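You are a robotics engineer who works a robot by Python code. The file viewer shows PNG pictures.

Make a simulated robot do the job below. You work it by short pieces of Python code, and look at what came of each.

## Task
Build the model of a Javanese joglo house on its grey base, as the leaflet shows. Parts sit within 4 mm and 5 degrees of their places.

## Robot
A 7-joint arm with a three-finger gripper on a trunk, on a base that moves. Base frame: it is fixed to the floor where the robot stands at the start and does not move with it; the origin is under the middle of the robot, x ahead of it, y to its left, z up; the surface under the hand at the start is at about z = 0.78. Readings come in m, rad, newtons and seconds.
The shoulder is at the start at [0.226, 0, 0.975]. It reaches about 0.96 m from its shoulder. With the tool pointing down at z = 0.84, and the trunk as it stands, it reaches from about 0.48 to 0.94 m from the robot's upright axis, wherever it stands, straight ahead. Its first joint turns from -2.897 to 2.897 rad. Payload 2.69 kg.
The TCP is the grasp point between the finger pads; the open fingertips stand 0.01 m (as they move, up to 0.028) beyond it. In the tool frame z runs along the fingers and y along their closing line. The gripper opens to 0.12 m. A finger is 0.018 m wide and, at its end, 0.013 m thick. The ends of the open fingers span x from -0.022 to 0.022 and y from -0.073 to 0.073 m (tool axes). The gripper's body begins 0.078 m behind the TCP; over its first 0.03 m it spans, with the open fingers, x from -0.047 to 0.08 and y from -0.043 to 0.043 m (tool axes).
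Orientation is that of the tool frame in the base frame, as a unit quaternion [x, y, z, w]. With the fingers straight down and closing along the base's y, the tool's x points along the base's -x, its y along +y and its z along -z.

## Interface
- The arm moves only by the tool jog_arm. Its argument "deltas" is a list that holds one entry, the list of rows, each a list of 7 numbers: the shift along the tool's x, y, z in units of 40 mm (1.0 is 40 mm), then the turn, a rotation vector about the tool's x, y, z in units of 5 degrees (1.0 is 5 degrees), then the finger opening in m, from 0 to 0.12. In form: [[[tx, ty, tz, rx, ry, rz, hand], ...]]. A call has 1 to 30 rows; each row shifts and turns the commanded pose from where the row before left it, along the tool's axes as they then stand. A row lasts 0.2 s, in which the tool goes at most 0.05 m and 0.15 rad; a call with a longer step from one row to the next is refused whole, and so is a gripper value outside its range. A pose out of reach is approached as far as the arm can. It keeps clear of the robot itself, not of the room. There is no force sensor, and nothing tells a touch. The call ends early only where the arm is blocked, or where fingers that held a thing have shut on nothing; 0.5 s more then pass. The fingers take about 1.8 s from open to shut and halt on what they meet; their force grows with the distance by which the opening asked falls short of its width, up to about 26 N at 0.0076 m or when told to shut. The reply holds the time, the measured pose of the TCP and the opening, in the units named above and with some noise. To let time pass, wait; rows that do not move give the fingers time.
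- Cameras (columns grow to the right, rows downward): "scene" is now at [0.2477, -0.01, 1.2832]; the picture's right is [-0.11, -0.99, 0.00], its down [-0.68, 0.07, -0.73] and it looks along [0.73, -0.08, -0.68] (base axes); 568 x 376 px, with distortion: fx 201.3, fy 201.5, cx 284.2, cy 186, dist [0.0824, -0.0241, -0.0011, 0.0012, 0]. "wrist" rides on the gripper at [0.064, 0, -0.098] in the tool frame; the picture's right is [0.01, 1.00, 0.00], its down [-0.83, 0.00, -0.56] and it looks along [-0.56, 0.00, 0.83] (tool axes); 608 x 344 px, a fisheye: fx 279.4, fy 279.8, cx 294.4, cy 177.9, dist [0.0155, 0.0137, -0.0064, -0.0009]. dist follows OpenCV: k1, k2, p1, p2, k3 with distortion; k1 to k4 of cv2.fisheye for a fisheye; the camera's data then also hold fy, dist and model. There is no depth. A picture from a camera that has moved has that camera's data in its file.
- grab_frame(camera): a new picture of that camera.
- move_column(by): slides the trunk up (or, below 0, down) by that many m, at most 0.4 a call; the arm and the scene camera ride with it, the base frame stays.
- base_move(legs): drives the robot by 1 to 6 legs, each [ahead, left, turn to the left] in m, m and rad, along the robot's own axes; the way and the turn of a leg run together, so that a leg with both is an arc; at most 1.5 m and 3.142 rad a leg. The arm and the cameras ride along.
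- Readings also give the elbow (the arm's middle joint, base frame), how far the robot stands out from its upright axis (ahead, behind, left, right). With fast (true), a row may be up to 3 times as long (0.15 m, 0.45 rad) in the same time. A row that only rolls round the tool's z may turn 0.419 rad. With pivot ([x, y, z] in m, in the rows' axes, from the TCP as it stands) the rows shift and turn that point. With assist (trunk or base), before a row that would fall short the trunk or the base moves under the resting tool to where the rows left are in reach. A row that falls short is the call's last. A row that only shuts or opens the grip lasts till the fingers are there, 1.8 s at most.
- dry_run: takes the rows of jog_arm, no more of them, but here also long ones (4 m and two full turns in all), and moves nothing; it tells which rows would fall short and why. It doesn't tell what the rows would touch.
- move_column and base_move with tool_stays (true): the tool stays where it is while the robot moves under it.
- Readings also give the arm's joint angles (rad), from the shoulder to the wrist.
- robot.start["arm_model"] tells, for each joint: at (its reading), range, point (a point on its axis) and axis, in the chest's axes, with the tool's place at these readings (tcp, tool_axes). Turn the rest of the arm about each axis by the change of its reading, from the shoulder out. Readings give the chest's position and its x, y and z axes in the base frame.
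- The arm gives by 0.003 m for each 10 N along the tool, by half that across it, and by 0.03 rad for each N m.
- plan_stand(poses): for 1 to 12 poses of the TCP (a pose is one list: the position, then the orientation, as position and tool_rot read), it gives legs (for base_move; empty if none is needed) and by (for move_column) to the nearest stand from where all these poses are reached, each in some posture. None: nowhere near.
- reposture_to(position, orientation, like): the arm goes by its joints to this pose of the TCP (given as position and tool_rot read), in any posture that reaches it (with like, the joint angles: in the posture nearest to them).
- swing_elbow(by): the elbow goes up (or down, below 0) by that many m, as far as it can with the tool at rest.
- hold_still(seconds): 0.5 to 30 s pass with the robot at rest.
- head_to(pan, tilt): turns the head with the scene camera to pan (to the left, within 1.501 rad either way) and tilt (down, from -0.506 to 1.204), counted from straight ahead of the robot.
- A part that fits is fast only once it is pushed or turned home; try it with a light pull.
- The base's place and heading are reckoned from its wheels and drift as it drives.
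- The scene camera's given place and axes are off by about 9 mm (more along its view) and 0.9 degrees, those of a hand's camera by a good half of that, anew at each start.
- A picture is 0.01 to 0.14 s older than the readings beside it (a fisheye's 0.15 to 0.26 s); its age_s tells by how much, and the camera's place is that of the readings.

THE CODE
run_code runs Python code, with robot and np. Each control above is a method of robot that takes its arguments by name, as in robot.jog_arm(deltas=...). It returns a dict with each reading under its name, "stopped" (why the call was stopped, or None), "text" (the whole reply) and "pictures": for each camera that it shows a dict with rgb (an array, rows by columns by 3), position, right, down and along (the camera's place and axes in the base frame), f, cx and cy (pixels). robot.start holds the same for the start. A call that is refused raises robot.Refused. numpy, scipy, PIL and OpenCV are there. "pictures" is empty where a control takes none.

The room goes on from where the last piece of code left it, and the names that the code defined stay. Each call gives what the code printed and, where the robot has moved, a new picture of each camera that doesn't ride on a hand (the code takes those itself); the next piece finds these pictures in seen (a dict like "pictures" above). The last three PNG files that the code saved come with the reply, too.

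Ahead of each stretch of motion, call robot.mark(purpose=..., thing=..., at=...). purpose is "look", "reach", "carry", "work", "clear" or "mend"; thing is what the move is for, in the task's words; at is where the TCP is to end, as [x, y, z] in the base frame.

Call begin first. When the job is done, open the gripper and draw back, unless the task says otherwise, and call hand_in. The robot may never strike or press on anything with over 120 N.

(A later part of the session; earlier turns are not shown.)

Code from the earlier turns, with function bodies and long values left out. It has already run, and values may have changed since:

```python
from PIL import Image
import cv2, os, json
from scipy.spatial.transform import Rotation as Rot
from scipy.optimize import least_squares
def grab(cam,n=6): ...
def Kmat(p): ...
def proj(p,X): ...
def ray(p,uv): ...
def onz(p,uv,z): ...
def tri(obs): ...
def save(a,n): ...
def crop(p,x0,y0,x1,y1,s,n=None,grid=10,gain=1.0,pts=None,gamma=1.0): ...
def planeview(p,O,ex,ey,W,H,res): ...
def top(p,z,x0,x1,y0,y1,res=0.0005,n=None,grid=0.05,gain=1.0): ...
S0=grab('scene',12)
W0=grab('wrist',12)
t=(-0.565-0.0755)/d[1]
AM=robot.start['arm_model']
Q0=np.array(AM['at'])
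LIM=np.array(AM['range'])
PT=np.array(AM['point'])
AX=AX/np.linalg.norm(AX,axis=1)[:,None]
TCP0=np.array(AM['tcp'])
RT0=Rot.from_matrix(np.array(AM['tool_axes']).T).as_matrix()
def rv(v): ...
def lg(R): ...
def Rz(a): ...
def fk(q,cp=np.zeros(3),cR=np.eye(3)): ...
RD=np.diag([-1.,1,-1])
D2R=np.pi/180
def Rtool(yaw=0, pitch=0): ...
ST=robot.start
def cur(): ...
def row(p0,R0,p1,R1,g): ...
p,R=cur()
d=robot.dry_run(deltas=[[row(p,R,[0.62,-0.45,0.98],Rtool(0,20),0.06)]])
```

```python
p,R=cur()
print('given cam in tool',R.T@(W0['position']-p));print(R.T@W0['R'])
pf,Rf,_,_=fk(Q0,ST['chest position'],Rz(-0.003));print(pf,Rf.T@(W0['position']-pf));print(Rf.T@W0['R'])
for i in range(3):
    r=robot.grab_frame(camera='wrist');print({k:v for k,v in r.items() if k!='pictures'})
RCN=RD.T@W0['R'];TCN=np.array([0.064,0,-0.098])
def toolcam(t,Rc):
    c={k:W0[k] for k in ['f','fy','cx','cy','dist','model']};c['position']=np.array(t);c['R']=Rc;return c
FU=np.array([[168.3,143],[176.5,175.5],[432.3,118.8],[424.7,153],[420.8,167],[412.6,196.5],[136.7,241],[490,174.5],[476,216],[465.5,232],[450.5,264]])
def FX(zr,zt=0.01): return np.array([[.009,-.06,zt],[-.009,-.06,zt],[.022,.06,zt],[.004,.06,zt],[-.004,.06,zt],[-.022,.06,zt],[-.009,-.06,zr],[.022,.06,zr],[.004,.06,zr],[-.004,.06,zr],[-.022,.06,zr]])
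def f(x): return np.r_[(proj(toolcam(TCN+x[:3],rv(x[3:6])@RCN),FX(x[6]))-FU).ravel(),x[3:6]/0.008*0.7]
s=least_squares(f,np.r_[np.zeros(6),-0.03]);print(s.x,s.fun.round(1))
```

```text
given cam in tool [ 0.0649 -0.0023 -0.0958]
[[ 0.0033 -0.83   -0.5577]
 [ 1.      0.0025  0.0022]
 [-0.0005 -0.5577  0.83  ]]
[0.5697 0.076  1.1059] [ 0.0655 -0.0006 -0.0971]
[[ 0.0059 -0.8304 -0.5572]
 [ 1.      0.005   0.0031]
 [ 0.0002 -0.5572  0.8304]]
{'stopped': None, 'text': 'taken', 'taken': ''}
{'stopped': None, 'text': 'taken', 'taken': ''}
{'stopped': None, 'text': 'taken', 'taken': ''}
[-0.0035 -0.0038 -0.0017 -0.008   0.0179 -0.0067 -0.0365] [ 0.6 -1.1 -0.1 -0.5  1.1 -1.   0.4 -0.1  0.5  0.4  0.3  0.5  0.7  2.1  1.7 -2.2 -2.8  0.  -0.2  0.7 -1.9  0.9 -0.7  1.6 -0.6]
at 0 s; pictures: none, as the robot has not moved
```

```python
def Ry(a): return rv([0,a,0])
EO=0.0352;LL=np.hypot(EO,0.36);DL=np.arctan2(EO,0.36);LT=0.2354
def wrap(a): return (a+np.pi)%(2*np.pi)-np.pi
def zyz(M,s):
    b=s*np.arccos(np.clip(M[2,2],-1,1));a=np.arctan2(s*M[1,2],s*M[0,2]);c=np.arctan2(s*M[2,1],-s*M[2,0]);return -a,-b,-c
def chest(st):  # st = x,y,heading,chest z
    return np.array([st[0],st[1],0])+Rz(st[2])@[0.1267,0,st[3]],Rz(st[2])
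def ik(p,R,st,psi,w):
    # psi: 0 elbow up, +90 right, -90 left, 180 down ; w: sign of q6
    cp,cR=chest(st);p=cR.T@(np.array(p)-cp);R=cR.T@R
    W=p-LT*R[:,2]-[0.1,0,0];d=np.linalg.norm(W)
    if d>2*LL-1e-4: return None
    ha=np.arccos(d/2/LL);q4=2*ha+2*DL
    u=W/d;up=np.array([0,0,1.])-u[2]*u;up/=np.linalg.norm(up);rt=np.cross(u,up)
    e=np.cos(psi*D2R)*up+np.sin(psi*D2R)*rt
    e0=np.array([EO,0,-.36]);w0=e0+Ry(-q4)@[-EO,0,-.36];u0=w0/np.linalg.norm(w0);e0=e0-(e0@u0)*u0;e0/=np.linalg.norm(e0)
    Ru=np.c_[u,e,np.cross(u,e)]@np.c_[u0,e0,np.cross(u0,e0)].T
    q123=zyz(Ru,-1);q567=zyz((Ru@Ry(-q4)).T@R@RD,-w)
    return np.r_[q123,q4,q567]
def marg(q): return np.minimum(q-LIM[:,0],LIM[:,1]-q).min()
def psis(p,R,st,w,m=0.05):
    ok=[a for a in range(-180,180,5) if (q:=ik(p,R,st,a,w)) is not None and marg(q)>m]
    out=[]
    for a in ok:
        if out and a-out[-1][1]==5: out[-1][1]=a
        else: out.append([a,a])
    return out
def stand():
    cR=np.array(ST['chest axes']).T;h=np.arctan2(cR[1,0],cR[0,0]);cp=np.array(ST['chest position']);b=cp-Rz(h)@[0.1267,0,0];return [b[0],b[1],h,cp[2]]
def psi_of(q):
    _,_,P,_=fk(q);u=P[5]-P[1];u/=np.linalg.norm(u);up=np.array([0,0,1.])-u[2]*u;up/=np.linalg.norm(up);e=P[3]-P[1]
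    return np.arctan2(e@np.cross(u,up),e@up)/D2R
print(psi_of(Q0),ik(*cur(),stand(),psi_of(Q0),1))
poses={'Ah':([0.63,-0.485,0.9],Rtool(-8,20)),'A':([0.66,-0.485,0.81],Rtool(-8,20)),'FRh':([0.745,-0.365,0.98],Rtool(0,70)),'FR':([0.745,-0.365,0.93],Rtool(0,70)),'B':([0.99,-0.07,0.81],Rtool(-2,20)),'FL':([0.745,-0.225,0.93],Rtool(0,70)),'NR':([0.635,-0.365,0.93],Rtool(0,70))}
for st in [[0,-0.2,0,0.975],[-0.03,-0.28,0,0.975],[-0.06,-0.32,0,0.975]]:
    print(st)
    for k,(p,R) in poses.items(): print('  ',k,psis(p,R,st,1),ik(p,R,st,95,1))
```

```text
87.07606970628396 [ 0.8655  2.0746 -0.9073  1.7789 -0.8686  2.0131 -1.887 ]
[0, -0.2, 0, 0.975]
   Ah [[-100, -65], [65, 125]] [ 1.7051  1.6779 -1.2443  1.9996 -1.4909  1.5077 -2.6748]
   A [[-115, -60], [60, 130]] [ 1.6488  1.5661 -1.4185  1.9914 -1.6753  1.4025 -2.6534]
   FRh [[-170, -170], [-110, -65], [65, 160]] [ 1.6613  1.5901 -1.3103  2.3252 -2.2836  0.853  -2.1703]
   FR [[-175, -165], [-100, -60], [65, 155]] [ 1.6762  1.5307 -1.4411  2.3527 -2.4509  0.8152 -2.1156]
   B [[35, 155]] [ 0.1708  1.6151 -1.4606  0.7279 -1.8189  1.3873 -2.5423]
   FL [[-125, -60], [60, 140]] [ 1.316   1.5273 -1.4302  2.4806 -2.6389  1.239  -1.8346]
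   NR [] [ 2.0253  1.5234 -1.4116  2.625  -2.345   0.7559 -2.179 ]
[-0.03, -0.28, 0, 0.975]
   Ah [[-105, -65], [65, 120]] [ 1.5378  1.675  -1.2275  2.0673 -1.5365  1.5515 -2.4478]
   A [[-115, -60], [60, 130]] [ 1.4875  1.5641 -1.4145  2.0518 -1.7301  1.4459 -2.4354]
   FRh [[-120, -65], [65, 165]] [ 1.4113  1.5899 -1.309   2.3309 -2.426   1.0627 -1.9988]
   FR [[-110, -60], [60, 160]] [ 1.4263  1.5305 -1.4407  2.3586 -2.5836  1.0309 -1.9466]
   B [] None
   FL [[-155, -60], [60, 115]] [ 1.0151  1.53   -1.4392  2.378  -2.6989  1.42   -1.7564]
   NR [] [ 1.6987  1.522  -1.4033  2.6724 -2.5375  1.0688 -1.922 ]
[-0.06, -0.32, 0, 0.975]
   Ah [[-110, -65], [65, 120]] [ 1.4015  1.6764 -1.2358  2.0346 -1.5733  1.5755 -2.3519]
   A [[-120, -60], [60, 130]] [ 1.3561  1.5654 -1.4172  2.0121 -1.7588  1.4667 -2.3467]
   FRh [[-130, -65], [65, 155]] [ 1.2493  1.5924 -1.3229  2.263  -2.4836  1.143  -1.9505]
   FR [[-115, -60], [60, 145]] [ 1.2634  1.5324 -1.4451  2.2895 -2.6283  1.1131 -1.8977]
   B [] None
   FL [[-160, -60], [60, 105]] [ 0.8629  1.5332 -1.4468  2.2589 -2.7217  1.4496 -1.7439]
   NR [] [ 1.4803  1.5235 -1.4124  2.62   -2.6033  1.2172 -1.8441]
at 0 s; pictures: none, as the robot has not moved
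```

```python
def path(p0,R0,g0,wps,v=0.04,w=0.13,blend=0.04,acc=0.4):
    # wps: list of (p,R,g); returns list of poses per row on a rounded path with soft start and end
    Ps=[np.array(p0,float)];Rs=[R0];Gs=[g0]
    for p,R,g in wps: Ps.append(np.array(p,float));Rs.append(Rs[-1] if R is None else R);Gs.append(Gs[-1] if g is None else g)
    L=[max(np.linalg.norm(Ps[i+1]-Ps[i])/v,np.linalg.norm(lg(Rs[i].T@Rs[i+1]))/w,1e-6) for i in range(len(Ps)-1)]
    S=np.r_[0,np.cumsum(L)];T=S[-1]
    def at(s):
        i=int(np.clip(np.searchsorted(S,s,'right')-1,0,len(L)-1));f=(s-S[i])/L[i]
        return Ps[i]+f*(Ps[i+1]-Ps[i]),Rs[i]@rv(f*lg(Rs[i].T@Rs[i+1])),Gs[i]+f*(Gs[i+1]-Gs[i])
    def atb(s):
        for i in range(1,len(L)):
            b=min(blend/v,L[i-1]/2,L[i]/2)
            if abs(s-S[i])<b:
                f=(s-S[i]+b)/(2*b);pa,Ra,_=at(S[i]-b+f*b);pb,Rb,_=at(S[i]+f*b)
                return pa+f*(pb-pa),Ra@rv(f*lg(Ra.T@Rb)),at(s)[2]
        return at(s)
    n=1
    while True:
        k=np.arange(n);sp=np.minimum(1,np.minimum(k+1,n-k)*acc)
        if sp.sum()>=T: break
        n+=1
    return [atb(s) for s in np.cumsum(sp)*T/sp.sum()]
def rows_of(p0,R0,ps):
    out=[]
    for p,R,g in ps: out.append(row(p0,R0,p,R,min(max(g,0),0.12)));p0,R0=p,R
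    return out
def dry(wps,shift=[0,0,0],frm=None):
    p,R=cur() if frm is None else frm
    return robot.dry_run(deltas=[rows_of(p,R,[(np.array(a[0])-shift,a[1],0.05) for a in wps])])['text']
seq=[([0.60,-0.40,1.0],Rtool(-6,14)),poses['Ah'],poses['A'],([0.66,-0.47,0.93],Rtool(-8,25)),poses['FRh'],poses['FR'],([0.69,-0.365,0.95],Rtool(0,70)),([0.72,-0.2,1.0],Rtool(0,50)),([0.96,-0.07,0.9],Rtool(-2,20)),poses['B'],([0.96,-0.07,0.9],Rtool(-2,20)),([0.745,-0.225,0.98],Rtool(0,70)),poses['FL']]
for sh in [[0,-0.2,0],[0,-0.23,0],[-0.01,-0.2,0],[0,-0.27,0]]: print(sh,dry(seq,sh))
```

```text
[0, -0.2, 0] every row is in reach
[0, -0.23, 0] every row is in reach
[-0.01, -0.2, 0] every row is in reach
[0, -0.27, 0] would fall short: row 7 (row 7: joint 4 at its end (1 is at the shoulder); short by 0.008 m and 0.0 rad; another posture of the arm reaches the last pose; with assist the robot looks for a place from which the rows are in reach)
at 0 s; pictures: scene
```

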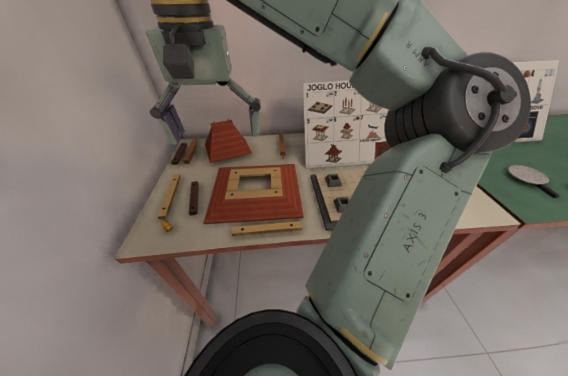

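```python
V={}
LOG=[]
def upd(r,show=True):
    global ST
    ST=r;LOG.append({k:v for k,v in r.items() if k!='pictures'})
    if show:
        q=np.array(r['joint angles']);pf,Rf,_,_=fk(q,r['chest position'],np.array(r['chest axes']).T);p,R=cur()
        print('stopped',r['stopped'],'| t',r['time'],'p',p,'g',r['gripper_width'],'q',q,'psi %.0f'%psi_of(q),'elbow',r['elbow'],'base',r['robot x, y, heading'],'chest',r['chest position'],'fk-p',(pf-p)*1000,lg(Rf@R.T)/D2R)
    return r
def snap(n,k=10):
    c=grab('wrist',k);c['st']={a:b for a,b in ST.items() if a!='pictures'};V[n]=c
    s=grab('scene',3);s['st']=c['st'];V['s'+n]=s
    return c
W0['st']={a:b for a,b in ST.items() if a!='pictures'};V['0']=W0;S0['st']=W0['st'];V['s0']=S0
robot.mark(purpose='reach',thing='post right of the base',at=[0.66,-0.485,0.81])
r=upd(robot.base_move(legs=[[0,-0.2,0]]));print(r['text'])
c=snap('1');p,R=cur();print(R.T@(c['position']-p),R.T@c['R'])
save(crop(c,0,0,608,344,3,grid=0,gain=1.2)[::-1,::-1],'a.png')
```

```text
stopped None | t 2.4 p [ 0.5689 -0.1215  1.1056] g 0.1199 q [ 0.867  2.072 -0.908  1.784 -0.871  2.011 -1.888] psi 87 elbow [0.4437, -0.415, 1.1662] base [0.002, -0.1948, -0.003] chest [0.1253, -0.1969, 0.9751] fk-p [-0.6444 -0.1501  0.0273] [ 0.0725 -0.1781 -0.0471]
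time: 2.4
position: [0.5689, -0.1215, 1.1056]
tool_rot: [0.001, 1.0, -0.001, -0.001]
gripper_width: 0.1199
joint angles: [0.867, 2.072, -0.908, 1.784, -0.871, 2.011, -1.888]
elbow: [0.4437, -0.415, 1.1662]
trunk travel left (down, up): [-0.552, 0.061]
robot x, y, heading: [0.002, -0.1948, -0.003]
stands out: [0.616, 0.306, 0.306, 0.306]
chest position: [0.1253, -0.1969, 0.9751]
chest axes: [[1.0, -0.0043, 0.0], [0.0043, 1.0, 0.0001], [0.0, -0.0001, 1.0]]
head pan, tilt: [-0.11, 0.75]
[ 0.0635 -0.0024 -0.0983] [[ 0.0032 -0.8297 -0.5582]
 [ 1.      0.0015  0.0036]
 [-0.0021 -0.5582  0.8297]]
at 2 s; pictures: scene, a.png
```

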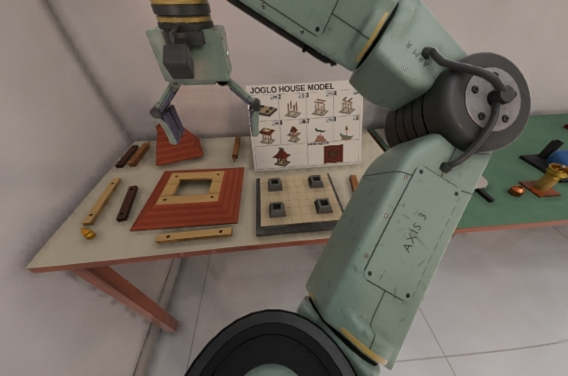

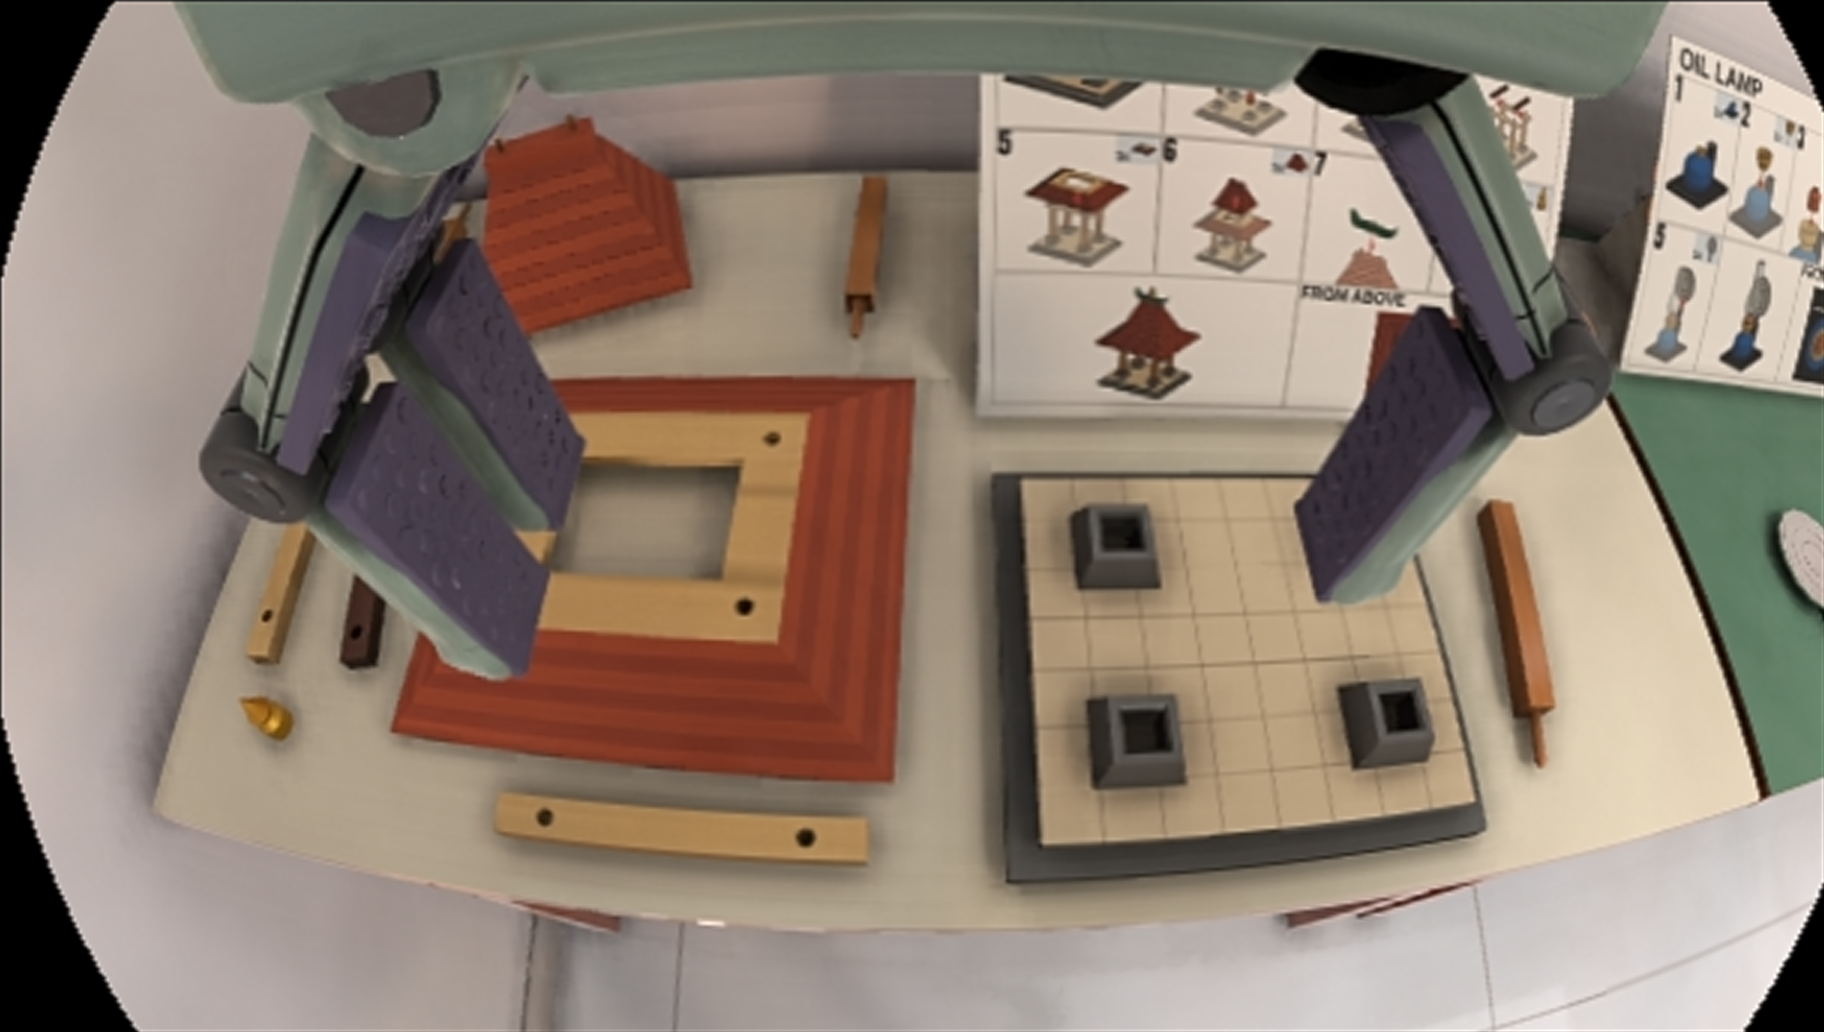

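```python
for n in ['0','1']:
    s,w=V['s'+n],V[n];print(s['position'],w['position'],s['R'].T@(w['position']-s['position']),lg(s['R'].T@w['R']),lg(w['R']@V['0']['R'].T))
crop(V['s1'],245,75,370,178,10,'a.png',grid=0,gain=1.3)
save(crop(V['1'],80,200,290,325,7,grid=0,gain=1.3)[::-1,::-1],'b.png')
top(V['1'],0.78,0.5,0.9,-0.6,-0.1,0.0004,'c.png',gain=1.3)
```

```text
[ 0.2477 -0.01    1.2832] [0.5042 0.0755 1.203 ] [-0.113  -0.1087  0.2344] [-0.1122  0.3496  3.0342] [0. 0. 0.]
[ 0.2477 -0.2072  1.2832] [ 0.5056 -0.1236  1.204 ] [-0.1123 -0.1102  0.2346] [-0.1136  0.3514  3.032 ] [-0.0003  0.0014 -0.0021]
at 2 s; pictures: a.png, b.png, c.png
```

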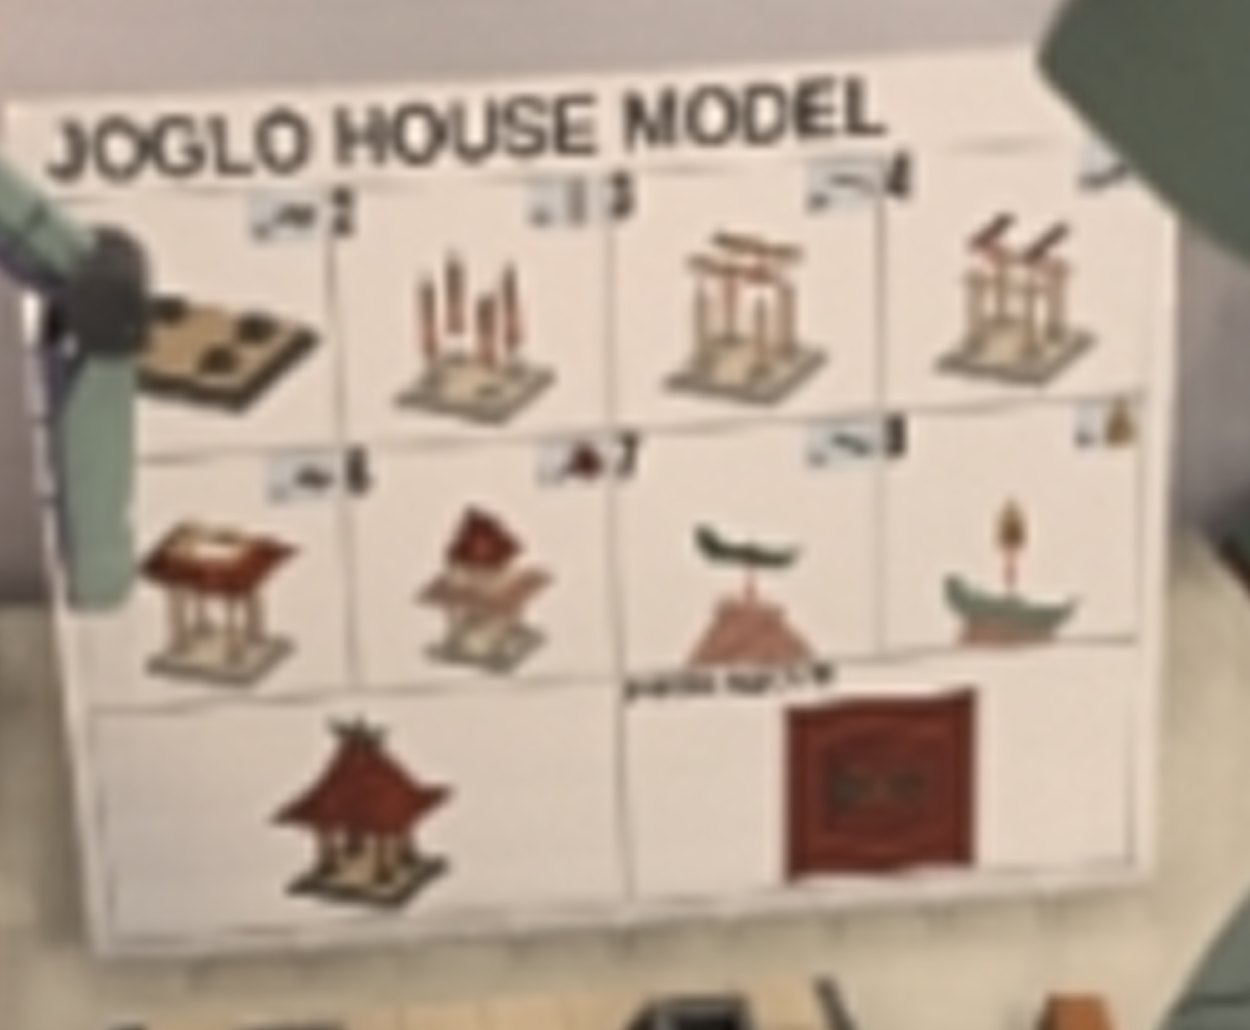

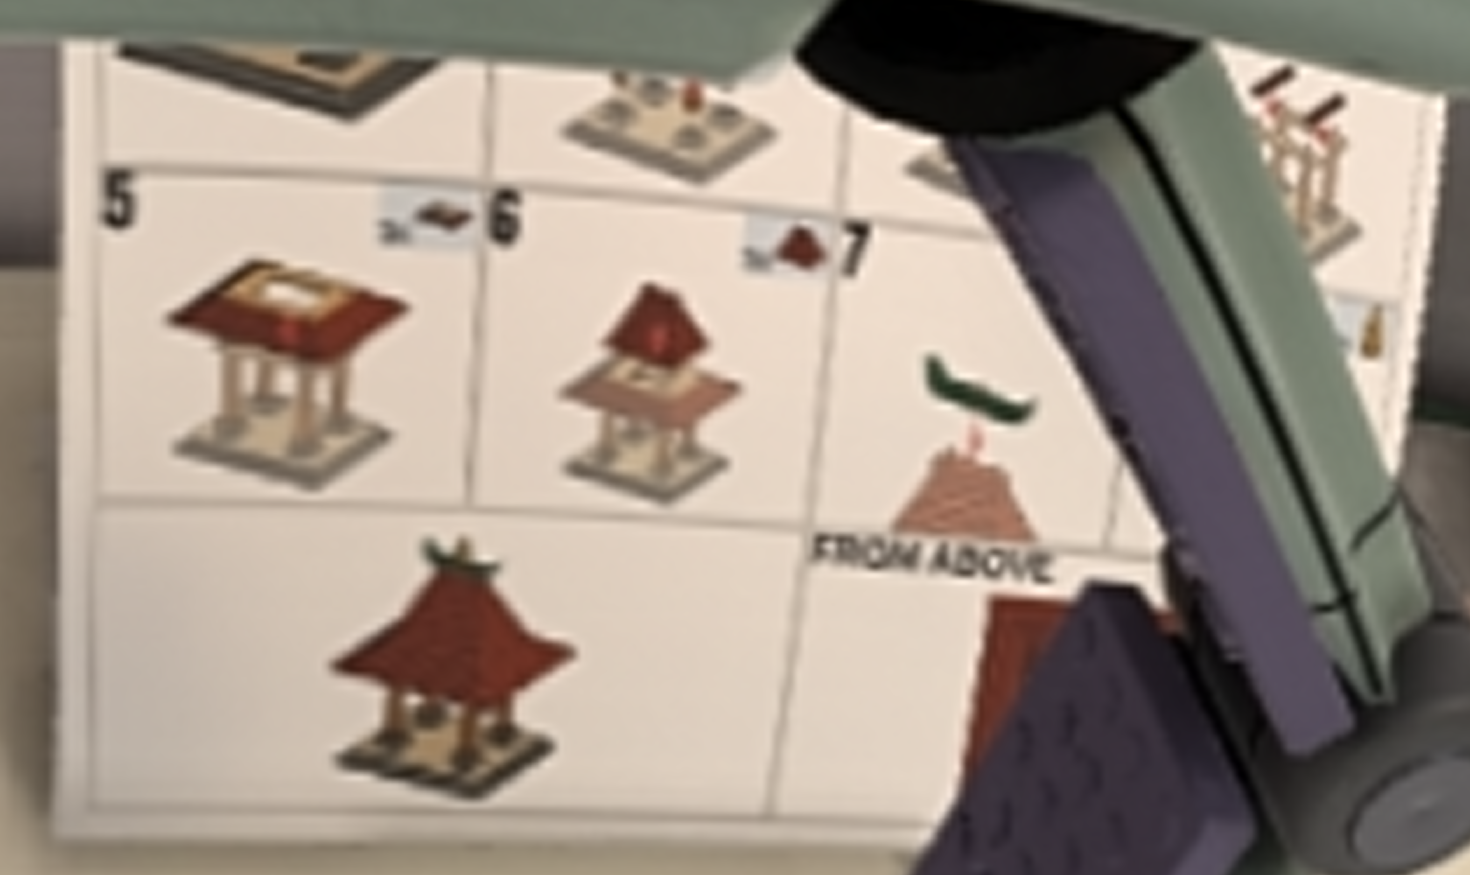

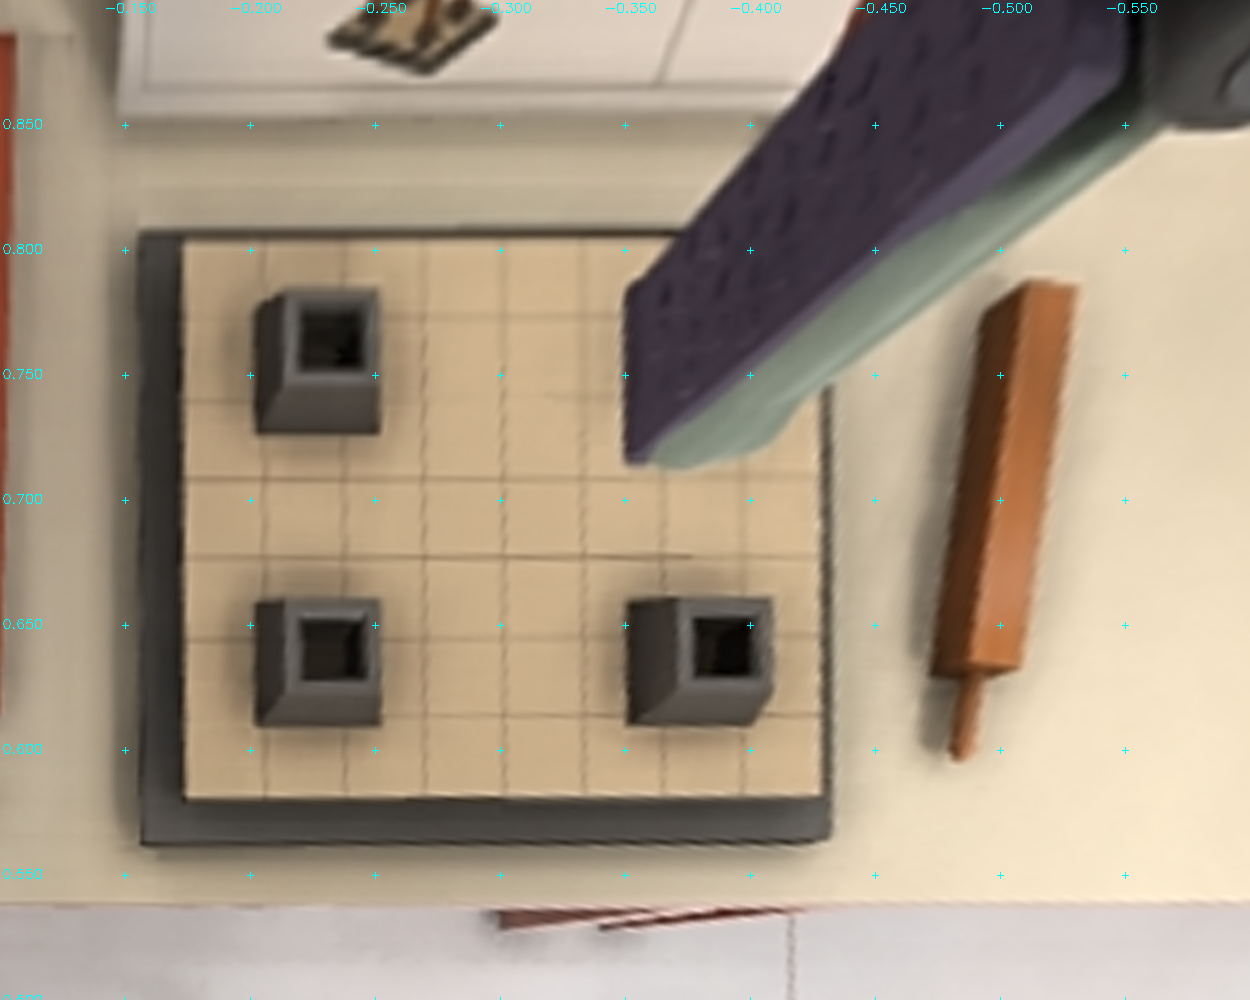

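```python
CMD={'p':np.array([0.5693,-0.1205,1.1060]),'R':RD.copy(),'g':0.12}
def go(wps,v=0.04,w=0.13,blend=0.04,show=True,**kw):
    ps=path(CMD['p'],CMD['R'],CMD['g'],wps,v,w,blend);rows=rows_of(CMD['p'],CMD['R'],ps)
    for i in range(0,len(rows),30):
        r=upd(robot.jog_arm(deltas=[rows[i:i+30]],**kw),show)
        if r['stopped'] or 'short' in r['text']:
            print(r['text']);CMD['p'],CMD['R']=cur();CMD['g']=ps[-1][2];return r
    CMD['p'],CMD['R'],CMD['g']=ps[-1];p,R=cur()
    print(' rows',len(rows),'err mm',(p-CMD['p'])*1000,'deg',lg(R@CMD['R'].T)/D2R)
    return r
robot.mark(purpose='reach',thing='post right of the base',at=[0.677,-0.489,0.816])
r=go([([0.625,-0.43,0.96],Rtool(-6,16),0.055),([0.653,-0.486,0.882],Rtool(-7.6,20),0.045)],blend=0.08)
print(r['text'])
c=snap('2');p,R=cur();print(R.T@(c['position']-p),R.T@c['R'],V['s2']['position'])
crop(c,0,0,608,344,3,'a.png',grid=20,gain=1.2)
```

```text
stopped None | t 5.6 p [ 0.6507 -0.4872  0.8804] g 0.0462 q [ 1.625  1.574 -1.236  1.95  -1.595  1.564 -2.688] psi 101 elbow [0.238, -0.5605, 0.9878] base [0.002, -0.1951, -0.003] chest [0.1253, -0.1971, 0.9755] fk-p [ 0.665  -0.3044  0.6644] [ 0.0064 -0.015  -0.0797]
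 rows 13 err mm [-2.3 -1.2 -1.6] deg [ 0.1781 -0.1077 -0.0564]
time: 5.6
position: [0.6507, -0.4872, 0.8804]
tool_rot: [0.066, 0.982, -0.01, 0.174]
gripper_width: 0.0462
joint angles: [1.625, 1.574, -1.236, 1.95, -1.595, 1.564, -2.688]
elbow: [0.238, -0.5605, 0.9878]
joints allow a turn about the tool's z of: [5.76, -0.175]
trunk travel left (down, up): [-0.552, 0.061]
robot x, y, heading: [0.002, -0.1951, -0.003]
stands out: [0.688, 0.306, 0.306, 0.422]
chest position: [0.1253, -0.1971, 0.9755]
chest axes: [[1.0, -0.0042, 0.0], [0.0042, 1.0, 0.0], [0.0, 0.0, 1.0]]
head pan, tilt: [-0.11, 0.75]
[ 0.0618 -0.0006 -0.0971] [[ 0.0007 -0.8304 -0.5572]
 [ 1.      0.0005  0.0005]
 [-0.0002 -0.5572  0.8304]] [ 0.2476 -0.2073  1.2836]
at 6 s; pictures: scene, a.png
```

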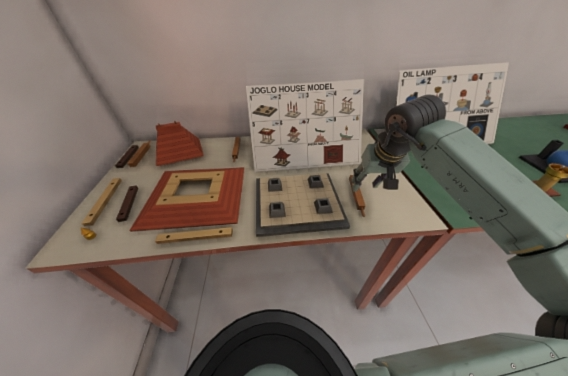

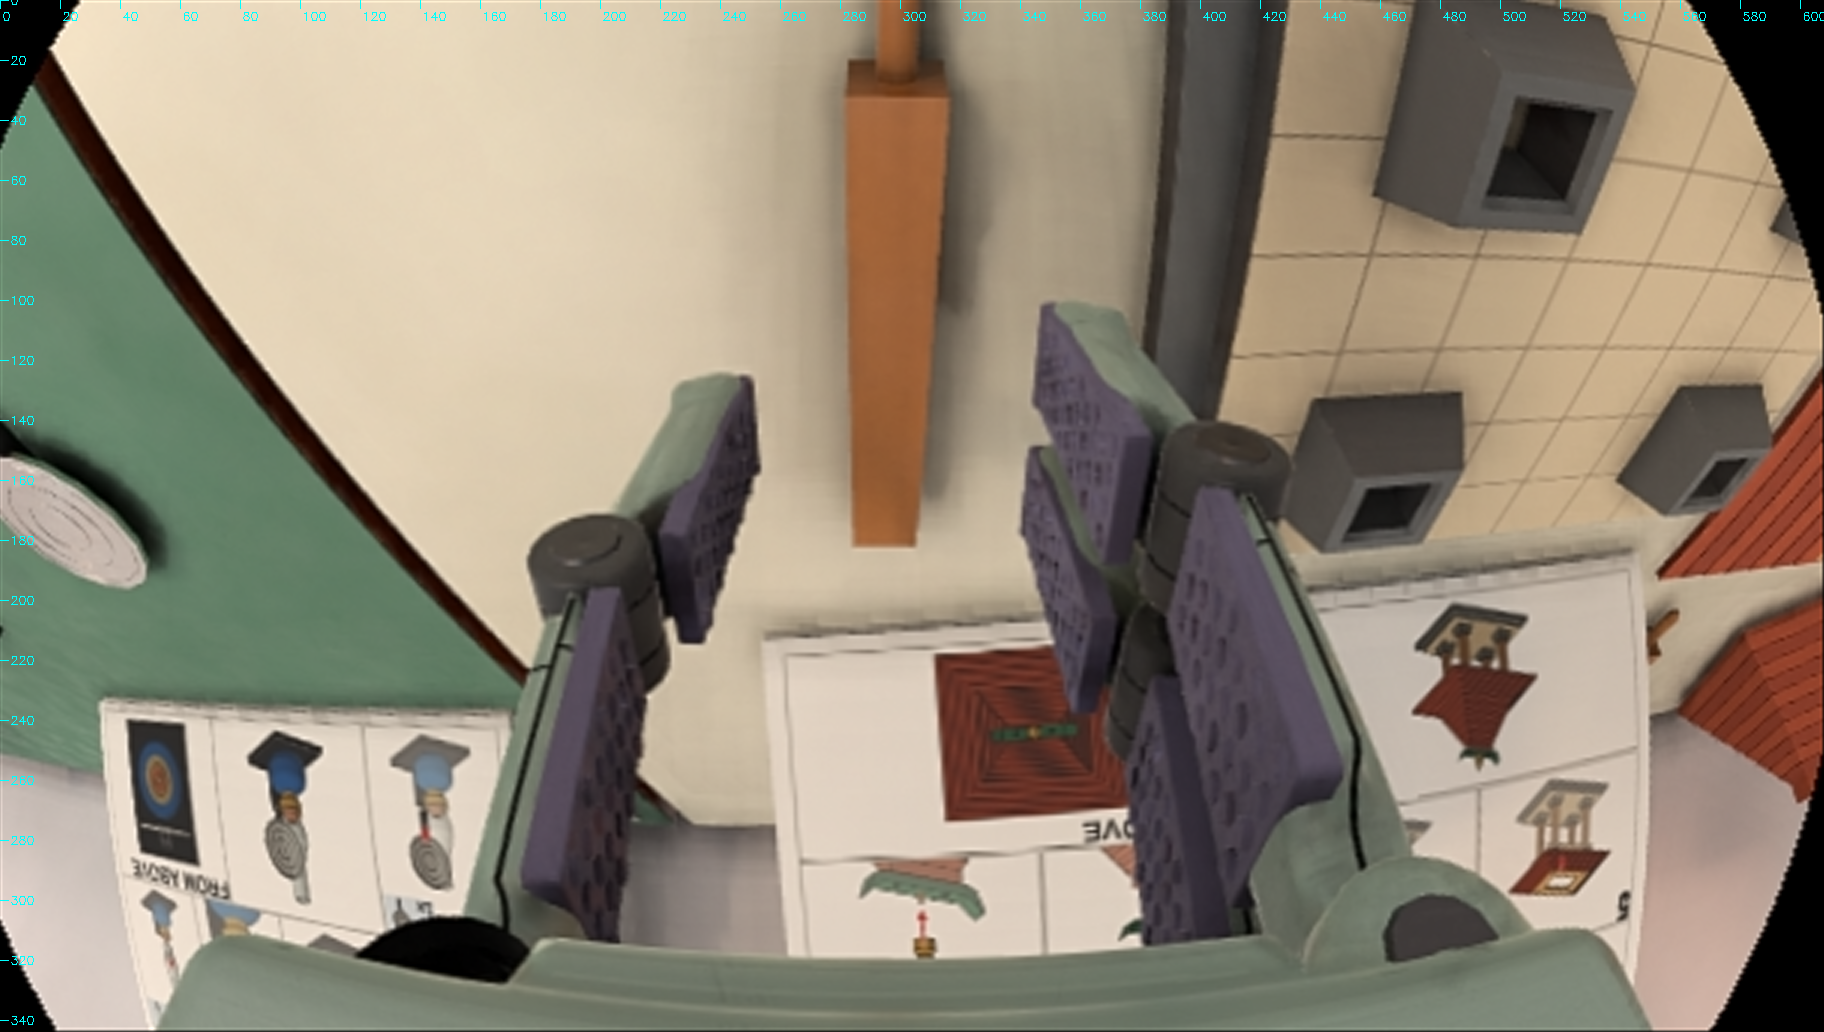

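```python
from scipy.ndimage import map_coordinates, gaussian_filter1d
from scipy.spatial import ConvexHull
RCN=Rot.from_matrix(np.array([[0,-0.8304,-0.5572],[1,0,0],[0,-0.5572,0.8304]])).as_matrix()
def toolpose(n):
    st=V[n]['st'];p=np.array(st['position']);R=Rot.from_quat(st['tool_rot']).as_matrix()
    pf,Rf,_,_=fk(np.array(st['joint angles']),st['chest position'],Rot.from_matrix(np.array(st['chest axes']).T).as_matrix())
    return 0.6*p+0.4*pf,R@rv(0.4*lg(R.T@Rf))
PAR={'ct':np.array([-0.0035,-0.002,-0.0017]),'cr':np.array([0.,0.012,0]),'k':np.zeros(4),'tz':np.array([0.78]),'base':np.array([0.6815,-0.291,0.0]),
 'bd':np.array([0.12,0.135,0.012,0.105,0.12,0.022,0.055,0.07,0.024,0.018,0.045,0.03]),'pd':np.array([0.01,0.143,0.036,0.004]),'A':np.array([0.77,-0.502,np.pi-7.6*D2R])}
VST={'0':'a','1':'b','2':'b'};REF='b'
def tcam(P):
    c=toolcam(TCN+P['ct'],rv(P['cr'])@RCN);k=P['k'];c['f']*=1+k[0];c['fy']*=1+k[0];c['cx']+=k[1]*100;c['cy']+=k[2]*100;c['dist']=c['dist']+[k[3],0,0,0];return c
TP={}
def tool(P,n):
    if n not in TP: TP[n]=toolpose(n)
    p,R=TP[n];d=P.get('v'+n,np.zeros(6));p=p+d[:3];R=rv(d[3:])@R
    s=P.get('st'+VST[n],np.zeros(3));C=np.array([0.68,-0.29,0])
    return Rz(s[2])@(p-C)+C+[s[0],s[1],0],Rz(s[2])@R
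def cam(P,n):
    p,R=tool(P,n);c=tcam(P);c['position']=p+R@c['position'];c['R']=R@c['R'];c['rgb']=V[n]['rgb'];return c
SG=np.array([[-1,-1],[1,-1],[1,1],[-1,1.]])
def frus(cx,cy,a0,b0,z0,a1,b1,z1): return np.r_[np.c_[SG*[a0,b0]+[cx,cy],[z0]*4],np.c_[SG*[a1,b1]+[cx,cy],[z1]*4]]
EB=[(0,1),(1,2),(2,3),(3,0)];ET=[(4,5),(5,6),(6,7),(7,4)];EV=[(0,4),(1,5),(2,6),(3,7)]
class M:
    def __init__(s): s.X=[];s.T=[];s.K=[];s.S=[];s.r=[]
    def line(s,a,b,n,k=0,r=0.):
        a=np.array(a,float);b=np.array(b,float);f=(np.arange(n)+1.)/(n+1);s.X.append(a+f[:,None]*(b-a));s.T.append(np.tile((b-a)/np.linalg.norm(b-a),(n,1)));s.K+= [k]*n;s.r+=[r]*n
    def solid(s,v,edges=EB+ET+EV,n=(6,6,2)):
        s.S.append(v)
        for e in edges: s.line(v[e[0]],v[e[1]],n[2] if e in EV else n[e[0]%2])
    def circle(s,c,r,n=10):
        t=np.arange(n)*2*np.pi/n;s.X.append(np.array(c)+r*np.c_[np.cos(t),np.sin(t),0*t]);s.T.append(np.c_[-np.sin(t),np.cos(t),0*t]);s.K+=[0]*n;s.r+=[0]*n
    def cyl(s,a,b,r,n=5): s.line(a,b,n,0,r);s.line(a,b,n,0,-r)
    def out(s,p,R): return dict(X=np.concatenate(s.X)@R.T+p,T=np.concatenate(s.T)@R.T,K=np.array(s.K),r=np.array(s.r),S=[v@R.T+p for v in s.S])
def m_base(P,n=None):
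    d=P['bd'];m=M()
    m.solid(frus(0,0,d[0],d[1],0,d[0],d[1],d[2]),EB+ET,(14,14,1));m.solid(frus(0,0,d[3],d[4],d[2],d[3],d[4],d[5]),ET,(20,20,1))
    for sx,sy in SG: m.solid(frus(sx*d[6],sy*d[7],d[8],d[8],d[5],d[9],d[9],d[10]),n=(5,5,3))
    for i in range(-3,4): m.line([-d[3],i*d[11],d[5]],[d[3],i*d[11],d[5]],22,1)
    for i in range(6): m.line([(i-2.5)*d[11],-d[4],d[5]],[(i-2.5)*d[11],d[4],d[5]],24,1)
    return m.out(np.r_[P['base'][:2],P['tz']],Rz(P['base'][2]))
def post_local(P):
    h,L,lp,r=P['pd'];m=M();m.solid(frus(L/2,0,L/2,h,-h,L/2,h,h),n=(16,5,4));m.cyl([L+.002,0,0],[L+lp-.006,0,0],r);m.S.append(frus(L+lp/2,0,lp/2,r*.7,-r*.7,lp/2,r*.7,r*.7));return m
def m_lying(k): return lambda P,n=None: post_local(P).out(np.r_[P[k][:2],P['tz']+P['pd'][0]],Rz(P[k][2]))
MOD={'base':m_base,'A':m_lying('A')}
def ztip(g): return 0.028-0.058+np.sqrt(0.058**2-(g/2-0.018)**2)
def gsolids(g):
    zt=ztip(g);out=[]
    for x,s in [(0,-1),(0.013,1),(-0.013,1)]:
        y=g/2
        out.append(np.array([[x+a*.0095,s*yy,z] for a in(-1,1) for yy,z in[(y,zt),(y+.013,zt),(y,zt-.047),(y+.018,zt-.047)]]))
        out.append(np.array([[x+a*.0125,s*(y+.012+.0085*np.cos(t)),zt-.049+.0085*np.sin(t)] for a in(-1,1) for t in np.arange(8)*np.pi/4]))
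        out.append(np.array([[x+a*.0095,s*yy,z] for a in(-1,1) for yy,z in[(y+.003,zt-.055),(y+.018,zt-.049),(0.012+(y-.012)*.35,-.083),(0.036+(y-.012)*.35,-.083)]]))
    return out
def gmask(P,n):
    g=V[n]['st']['gripper_width'];c=tcam(P);m=np.zeros((344,608),np.uint8)
    for v in gsolids(g): cv2.fillConvexPoly(m,cv2.convexHull(proj(c,v).round().astype(np.int32)),1)
    m[305:]=1;cv2.circle(m,(470,325),42,1,-1)
    u,v=np.meshgrid(np.arange(608),np.arange(344));m[np.hypot(u-294.4,v-177.9)>316]=1
    return cv2.dilate(m,np.ones((7,7),np.uint8))
def silh(o,C):
    if not o['r'].any(): return o['X']
    s=np.cross(o['T'],o['X']-C);s/=np.linalg.norm(s,axis=1)[:,None]+1e-12;return o['X']+s*o['r'][:,None]
def occluded(X,C,solids):
    occ=np.zeros(len(X),bool);D=C-X
    for v in solids:
        E=ConvexHull(v).equations;a=X@E[:,:3].T+E[:,3]+0.00012;b=D@E[:,:3].T
        with np.errstate(all='ignore'): t=-a/b
        t0=np.where(b<0,t,-np.inf).max(1).clip(0);t1=np.where(b>0,t,np.inf).min(1).clip(None,1);occ|=t0<t1
    return occ
def measure(P,n,objs,rad,occl=(),thr=3.0):
    c=cam(P,n);C=c['position'];O={k:MOD[k](P,n) for k in list(objs)+list(occl)};sol=[v for o in O.values() for v in o['S']];mk=gmask(P,n);img=c['rgb'];res={};ok_={};allu=[];alln=[]
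    for k in objs:
        o=O[k];X=silh(o,C);u=proj(c,X);t=proj(c,X+o['T']*1e-4)-u;t/=np.linalg.norm(t,axis=1)[:,None]+1e-12;nn=np.c_[-t[:,1],t[:,0]]
        ok=(u[:,0]>3)&(u[:,0]<604)&(u[:,1]>3)&(u[:,1]<340);ui=u.round().astype(int).clip(0,[607,343]);ok&=mk[ui[:,1],ui[:,0]]==0;ok&=~occluded(X,C,sol)
        idx=np.where(ok)[0];s=np.arange(-rad-3,rad+3.01,0.25);I=[];U=[];N=[]
        if len(idx):
            pp=u[idx,None,None,:]+s[None,:,None,None]*nn[idx,None,None,:]+np.array([-1.5,-.5,.5,1.5])[None,None,:,None]*t[idx,None,None,:]
            pr=np.stack([map_coordinates(img[...,ch],[pp[...,1],pp[...,0]],order=1,mode='nearest').mean(2) for ch in range(3)],-1)
            g1=np.linalg.norm(gaussian_filter1d(pr,2.2,axis=1,order=1),axis=2)*4;g2=gaussian_filter1d(pr.mean(2),3,axis=1,order=2)*16*1.5
            for j,i in enumerate(idx):
                g=g2[j] if o['K'][i] else g1[j]
                pk=np.where((g[1:-1]>g[:-2])&(g[1:-1]>=g[2:])&(np.abs(s[1:-1])<=rad)&(g[1:-1]>thr))[0]+1
                if not len(pk): continue
                b=pk[np.argmax(np.sqrt(g[pk])*np.exp(-(s[pk]/rad)**2))];dd=0.5*(g[b-1]-g[b+1])/(g[b-1]-2*g[b]+g[b+1])*0.25
                I.append(i);U.append(u[i]+(s[b]+dd)*nn[i]);N.append(nn[i])
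        res[k]=(np.array(I,int),np.array(U).reshape(-1,2),np.array(N).reshape(-1,2),u[ok])
    return res
VS=np.r_[[0.0005]*3,[0.0013]*3]
def fit(views,free,rads=(5,3,2,1.5),prior={},extra=None,occl={},sig=0.6,show=True,vfree=True):
    # views: {name:[objs]}, free: list of keys; prior: {key:(mean,sigma)}
    P=PAR;free=list(free);prior=dict(prior)
    for n in views:
        if vfree is True or (vfree and n in vfree): P.setdefault('v'+n,np.zeros(6));free.append('v'+n);prior['v'+n]=(np.zeros(6),VS)
    sz=np.cumsum([0]+[len(P[k]) for k in free])
    def unp(x):
        Q=dict(P);Q.update({k:x[sz[i]:sz[i+1]].copy() for i,k in enumerate(free)});return Q
    for rad in rads:
        ms={n:measure(P,n,o,rad,occl.get(n,())) for n,o in views.items()}
        def fe(Q):
            out={}
            for n,m in ms.items():
                c=cam(Q,n)
                for k,(I,U,N,_) in m.items():
                    if len(I): out[n,k]=((proj(c,silh(MOD[k](Q,n),c['position'])[I])-U)*N).sum(1)
            return out
        def f(x):
            Q=unp(x);e=np.concatenate(list(fe(Q).values()));o=[(Q[k]-m)/s for k,(m,s) in prior.items() if k in free]
            if extra: o.append(extra(Q))
            return e,np.concatenate(o) if o else np.zeros(0)
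        x=np.concatenate([P[k] for k in free]);e,o=f(x);J=[f(x+1e-6*np.eye(len(x))[i]) for i in range(len(x))]
        Je=np.array([(a-e)/1e-6 for a,b in J]).T;Jo=np.array([(b-o)/1e-6 for a,b in J]).T;dx=np.zeros(len(x))
        for it in range(15):
            sc=max(rad*0.7**it,0.35,rad/6);w=1/np.sqrt(1+((e+Je@dx)/sc)**2)/sig
            A=np.r_[Je*w[:,None],Jo];H=A.T@A+np.eye(len(x))*100;dx=-np.linalg.solve(H,A.T@np.r_[e*w,o])
        P.update(unp(x+dx))
    sd=np.sqrt(np.diag(np.linalg.inv(H)))
    if show:
        print({k:(len(v),round(float(np.median(np.abs(v))),2)) for k,v in fe(P).items()})
        for i,k in enumerate(free): print(' ',k,(P[k]*1000).round(1),'+-',(sd[sz[i]:sz[i+1]]*1000).round(1))
def overlay(n,objs,fn,box=(0,0,608,344),s=3,gain=1.25,occl=(),mask=False,gamma=1.0):
    a=crop(V[n],*box,s,grid=20,gain=gain,gamma=gamma);m=measure(PAR,n,objs,1.5,occl)
    for k,(I,U,N,u) in m.items():
        for q in u: cv2.circle(a,(int(round((q[0]-box[0])*s)),int(round((q[1]-box[1])*s))),1,(0,255,0),-1)
    if mask:
        cs,_=cv2.findContours(gmask(PAR,n),cv2.RETR_LIST,cv2.CHAIN_APPROX_NONE);cv2.polylines(a,[((c-box[:2])*s).astype(np.int32) for c in cs],True,(255,0,255),1)
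    if fn: save(a,fn)
    return a
FU2=np.array([[752,378],[761,468],[1041,305],[1032,402],[1030,448],[1020,528]])/3
PAR['zt']=np.array([0.028])
def fing(Q):
    X2=FX(0,Q['zt'][0])[:6]*[1,0.0462/0.12,1]
    return np.r_[(proj(tcam(Q),FX(0)[:6])-FU[:6]).ravel(),(proj(tcam(Q),X2)-FU2).ravel()]/1.0
PAR['sta']=np.zeros(3)
# coarse start from hand-picked corners
def corners(Q):
    S=m_base(Q)['S'];c=cam(Q,'2')
    X=np.array([S[2][4],S[2][7],S[2][6],S[2][5],S[2][1],S[3][4],S[3][7],S[3][6],S[3][5],S[3][0],S[3][3],S[4][4],S[4][7],S[4][6],S[4][5],S[4][0],S[4][3],S[4][1]])
    U=np.array([(1500,68),(1635,90),(1582,232),(1455,227),(1373,194),(1352,478),(1464,467),(1422,543),(1322,553),(1313,398),(1463,392),(1713,453),(1772,448),(1722,513),(1665,516),(1680,386),(1761,384),(1617,481)])/3
    v=MOD['A'](Q)['S'][0];X=np.r_[X,v[[4,7,5,6,1,2]]];U=np.r_[U,np.array([(916,546),(853,546),(949,97),(846,96),(944,61),(848,60)])[[0,1,2,3,4,5]]/3]
    return (proj(c,X)-U).ravel()/0.5
print((corners(PAR)*.5).round(1))
PR={'ct':(np.zeros(3),0.004),'cr':(np.zeros(3),0.01),'sta':(np.zeros(3),np.array([.003,.003,.004])),'bd':(PAR['bd'].copy(),0.003),'pd':(PAR['pd'].copy(),0.003),'zt':(np.array([0.0278]),0.001)}
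vw={'0':['base','A'],'1':['base','A'],'2':['base','A']}
fit(vw,['ct','cr','tz','base','bd','pd','A','sta','zt'],rads=(4,4,3),prior=PR,extra=lambda Q:np.r_[fing(Q),corners(Q)*2],show=False)
fit(vw,['ct','cr','tz','base','bd','pd','A','sta','zt'],rads=(3,2,1.5),prior=PR,extra=fing)
print(fing(PAR).round(1))
overlay('2',['base','A'],'a.png',mask=True);overlay('1',['base','A'],'b.png',box=(70,30,300,200),s=6,mask=True)
```

```text
[-5.2 -5.  -3.  -4.6 -3.8 -1.9 -5.8 -2.5 -4.5 -3.5 -1.6 -4.3 -0.8 -3.4 -1.7 -2.1 -3.5 -2.  -3.  -3.9 -3.4 -4.1 -1.9 -4.2 -1.2 -3.8 -2.  -3.1 -3.5 -1.7 -3.6
 -3.8 -3.2 -3.2 -3.6 -3.2  3.1 -0.7  2.7 -0.7  0.5  1.6 -0.   1.9  0.1  1.2  0.3  1.5]
{('0', 'base'): (400, 0.13), ('0', 'A'): (82, 0.06), ('1', 'base'): (449, 0.15), ('1', 'A'): (72, 0.07), ('2', 'base'): (270, 0.06), ('2', 'A'): (57, 0.1)}
  ct [-1.4 -1.6 -1. ] +- [0.3 0.3 0.4]
  cr [ 1.7  2.3 -0. ] +- [1.  1.3 1.8]
  tz [779.5] +- [0.8]
  base [ 680.5 -291.2    1.1] +- [0.6 0.4 1.9]
  bd [119.9 134.4  12.8 104.7 119.6  27.7  54.7  69.7  23.8  17.   49.6  29.9] +- [0.3 0.3 0.4 0.2 0.2 0.3 0.1 0.1 0.1 0.1 0.3 0.1]
  pd [  9.9 147.6  36.    3.8] +- [0.1 0.6 3.  0.2]
  A [ 773.  -505.3 2990. ] +- [1.  0.6 2.4]
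  sta [-0.5  0.3  0.1] +- [1.1 0.9 1.8]
  zt [27.9] +- [0.5]
  v0 [-0.   0.  -0.1 -0.1  0.5 -0. ] +- [0.5 0.5 0.5 1.  1.1 1.2]
  v1 [-0.   0.  -0.   0.  -0.2  0.2] +- [0.5 0.5 0.4 1.  1.1 1. ]
  v2 [ 0.  -0.   0.1  0.2 -0.1 -0.3] +- [0.5 0.5 0.5 1.  1.1 1. ]
[ 0.4  0.2  0.2  0.2  0.5 -0.9 -0.2  0.  -0.   0.4 -0.1  0.2  0.6 -0.8  0.1  0.9 -0.2 -1.2 -0.1  0.5 -0.8 -0.8 -0.4  1.6]
at 6 s; pictures: a.png, b.png
```

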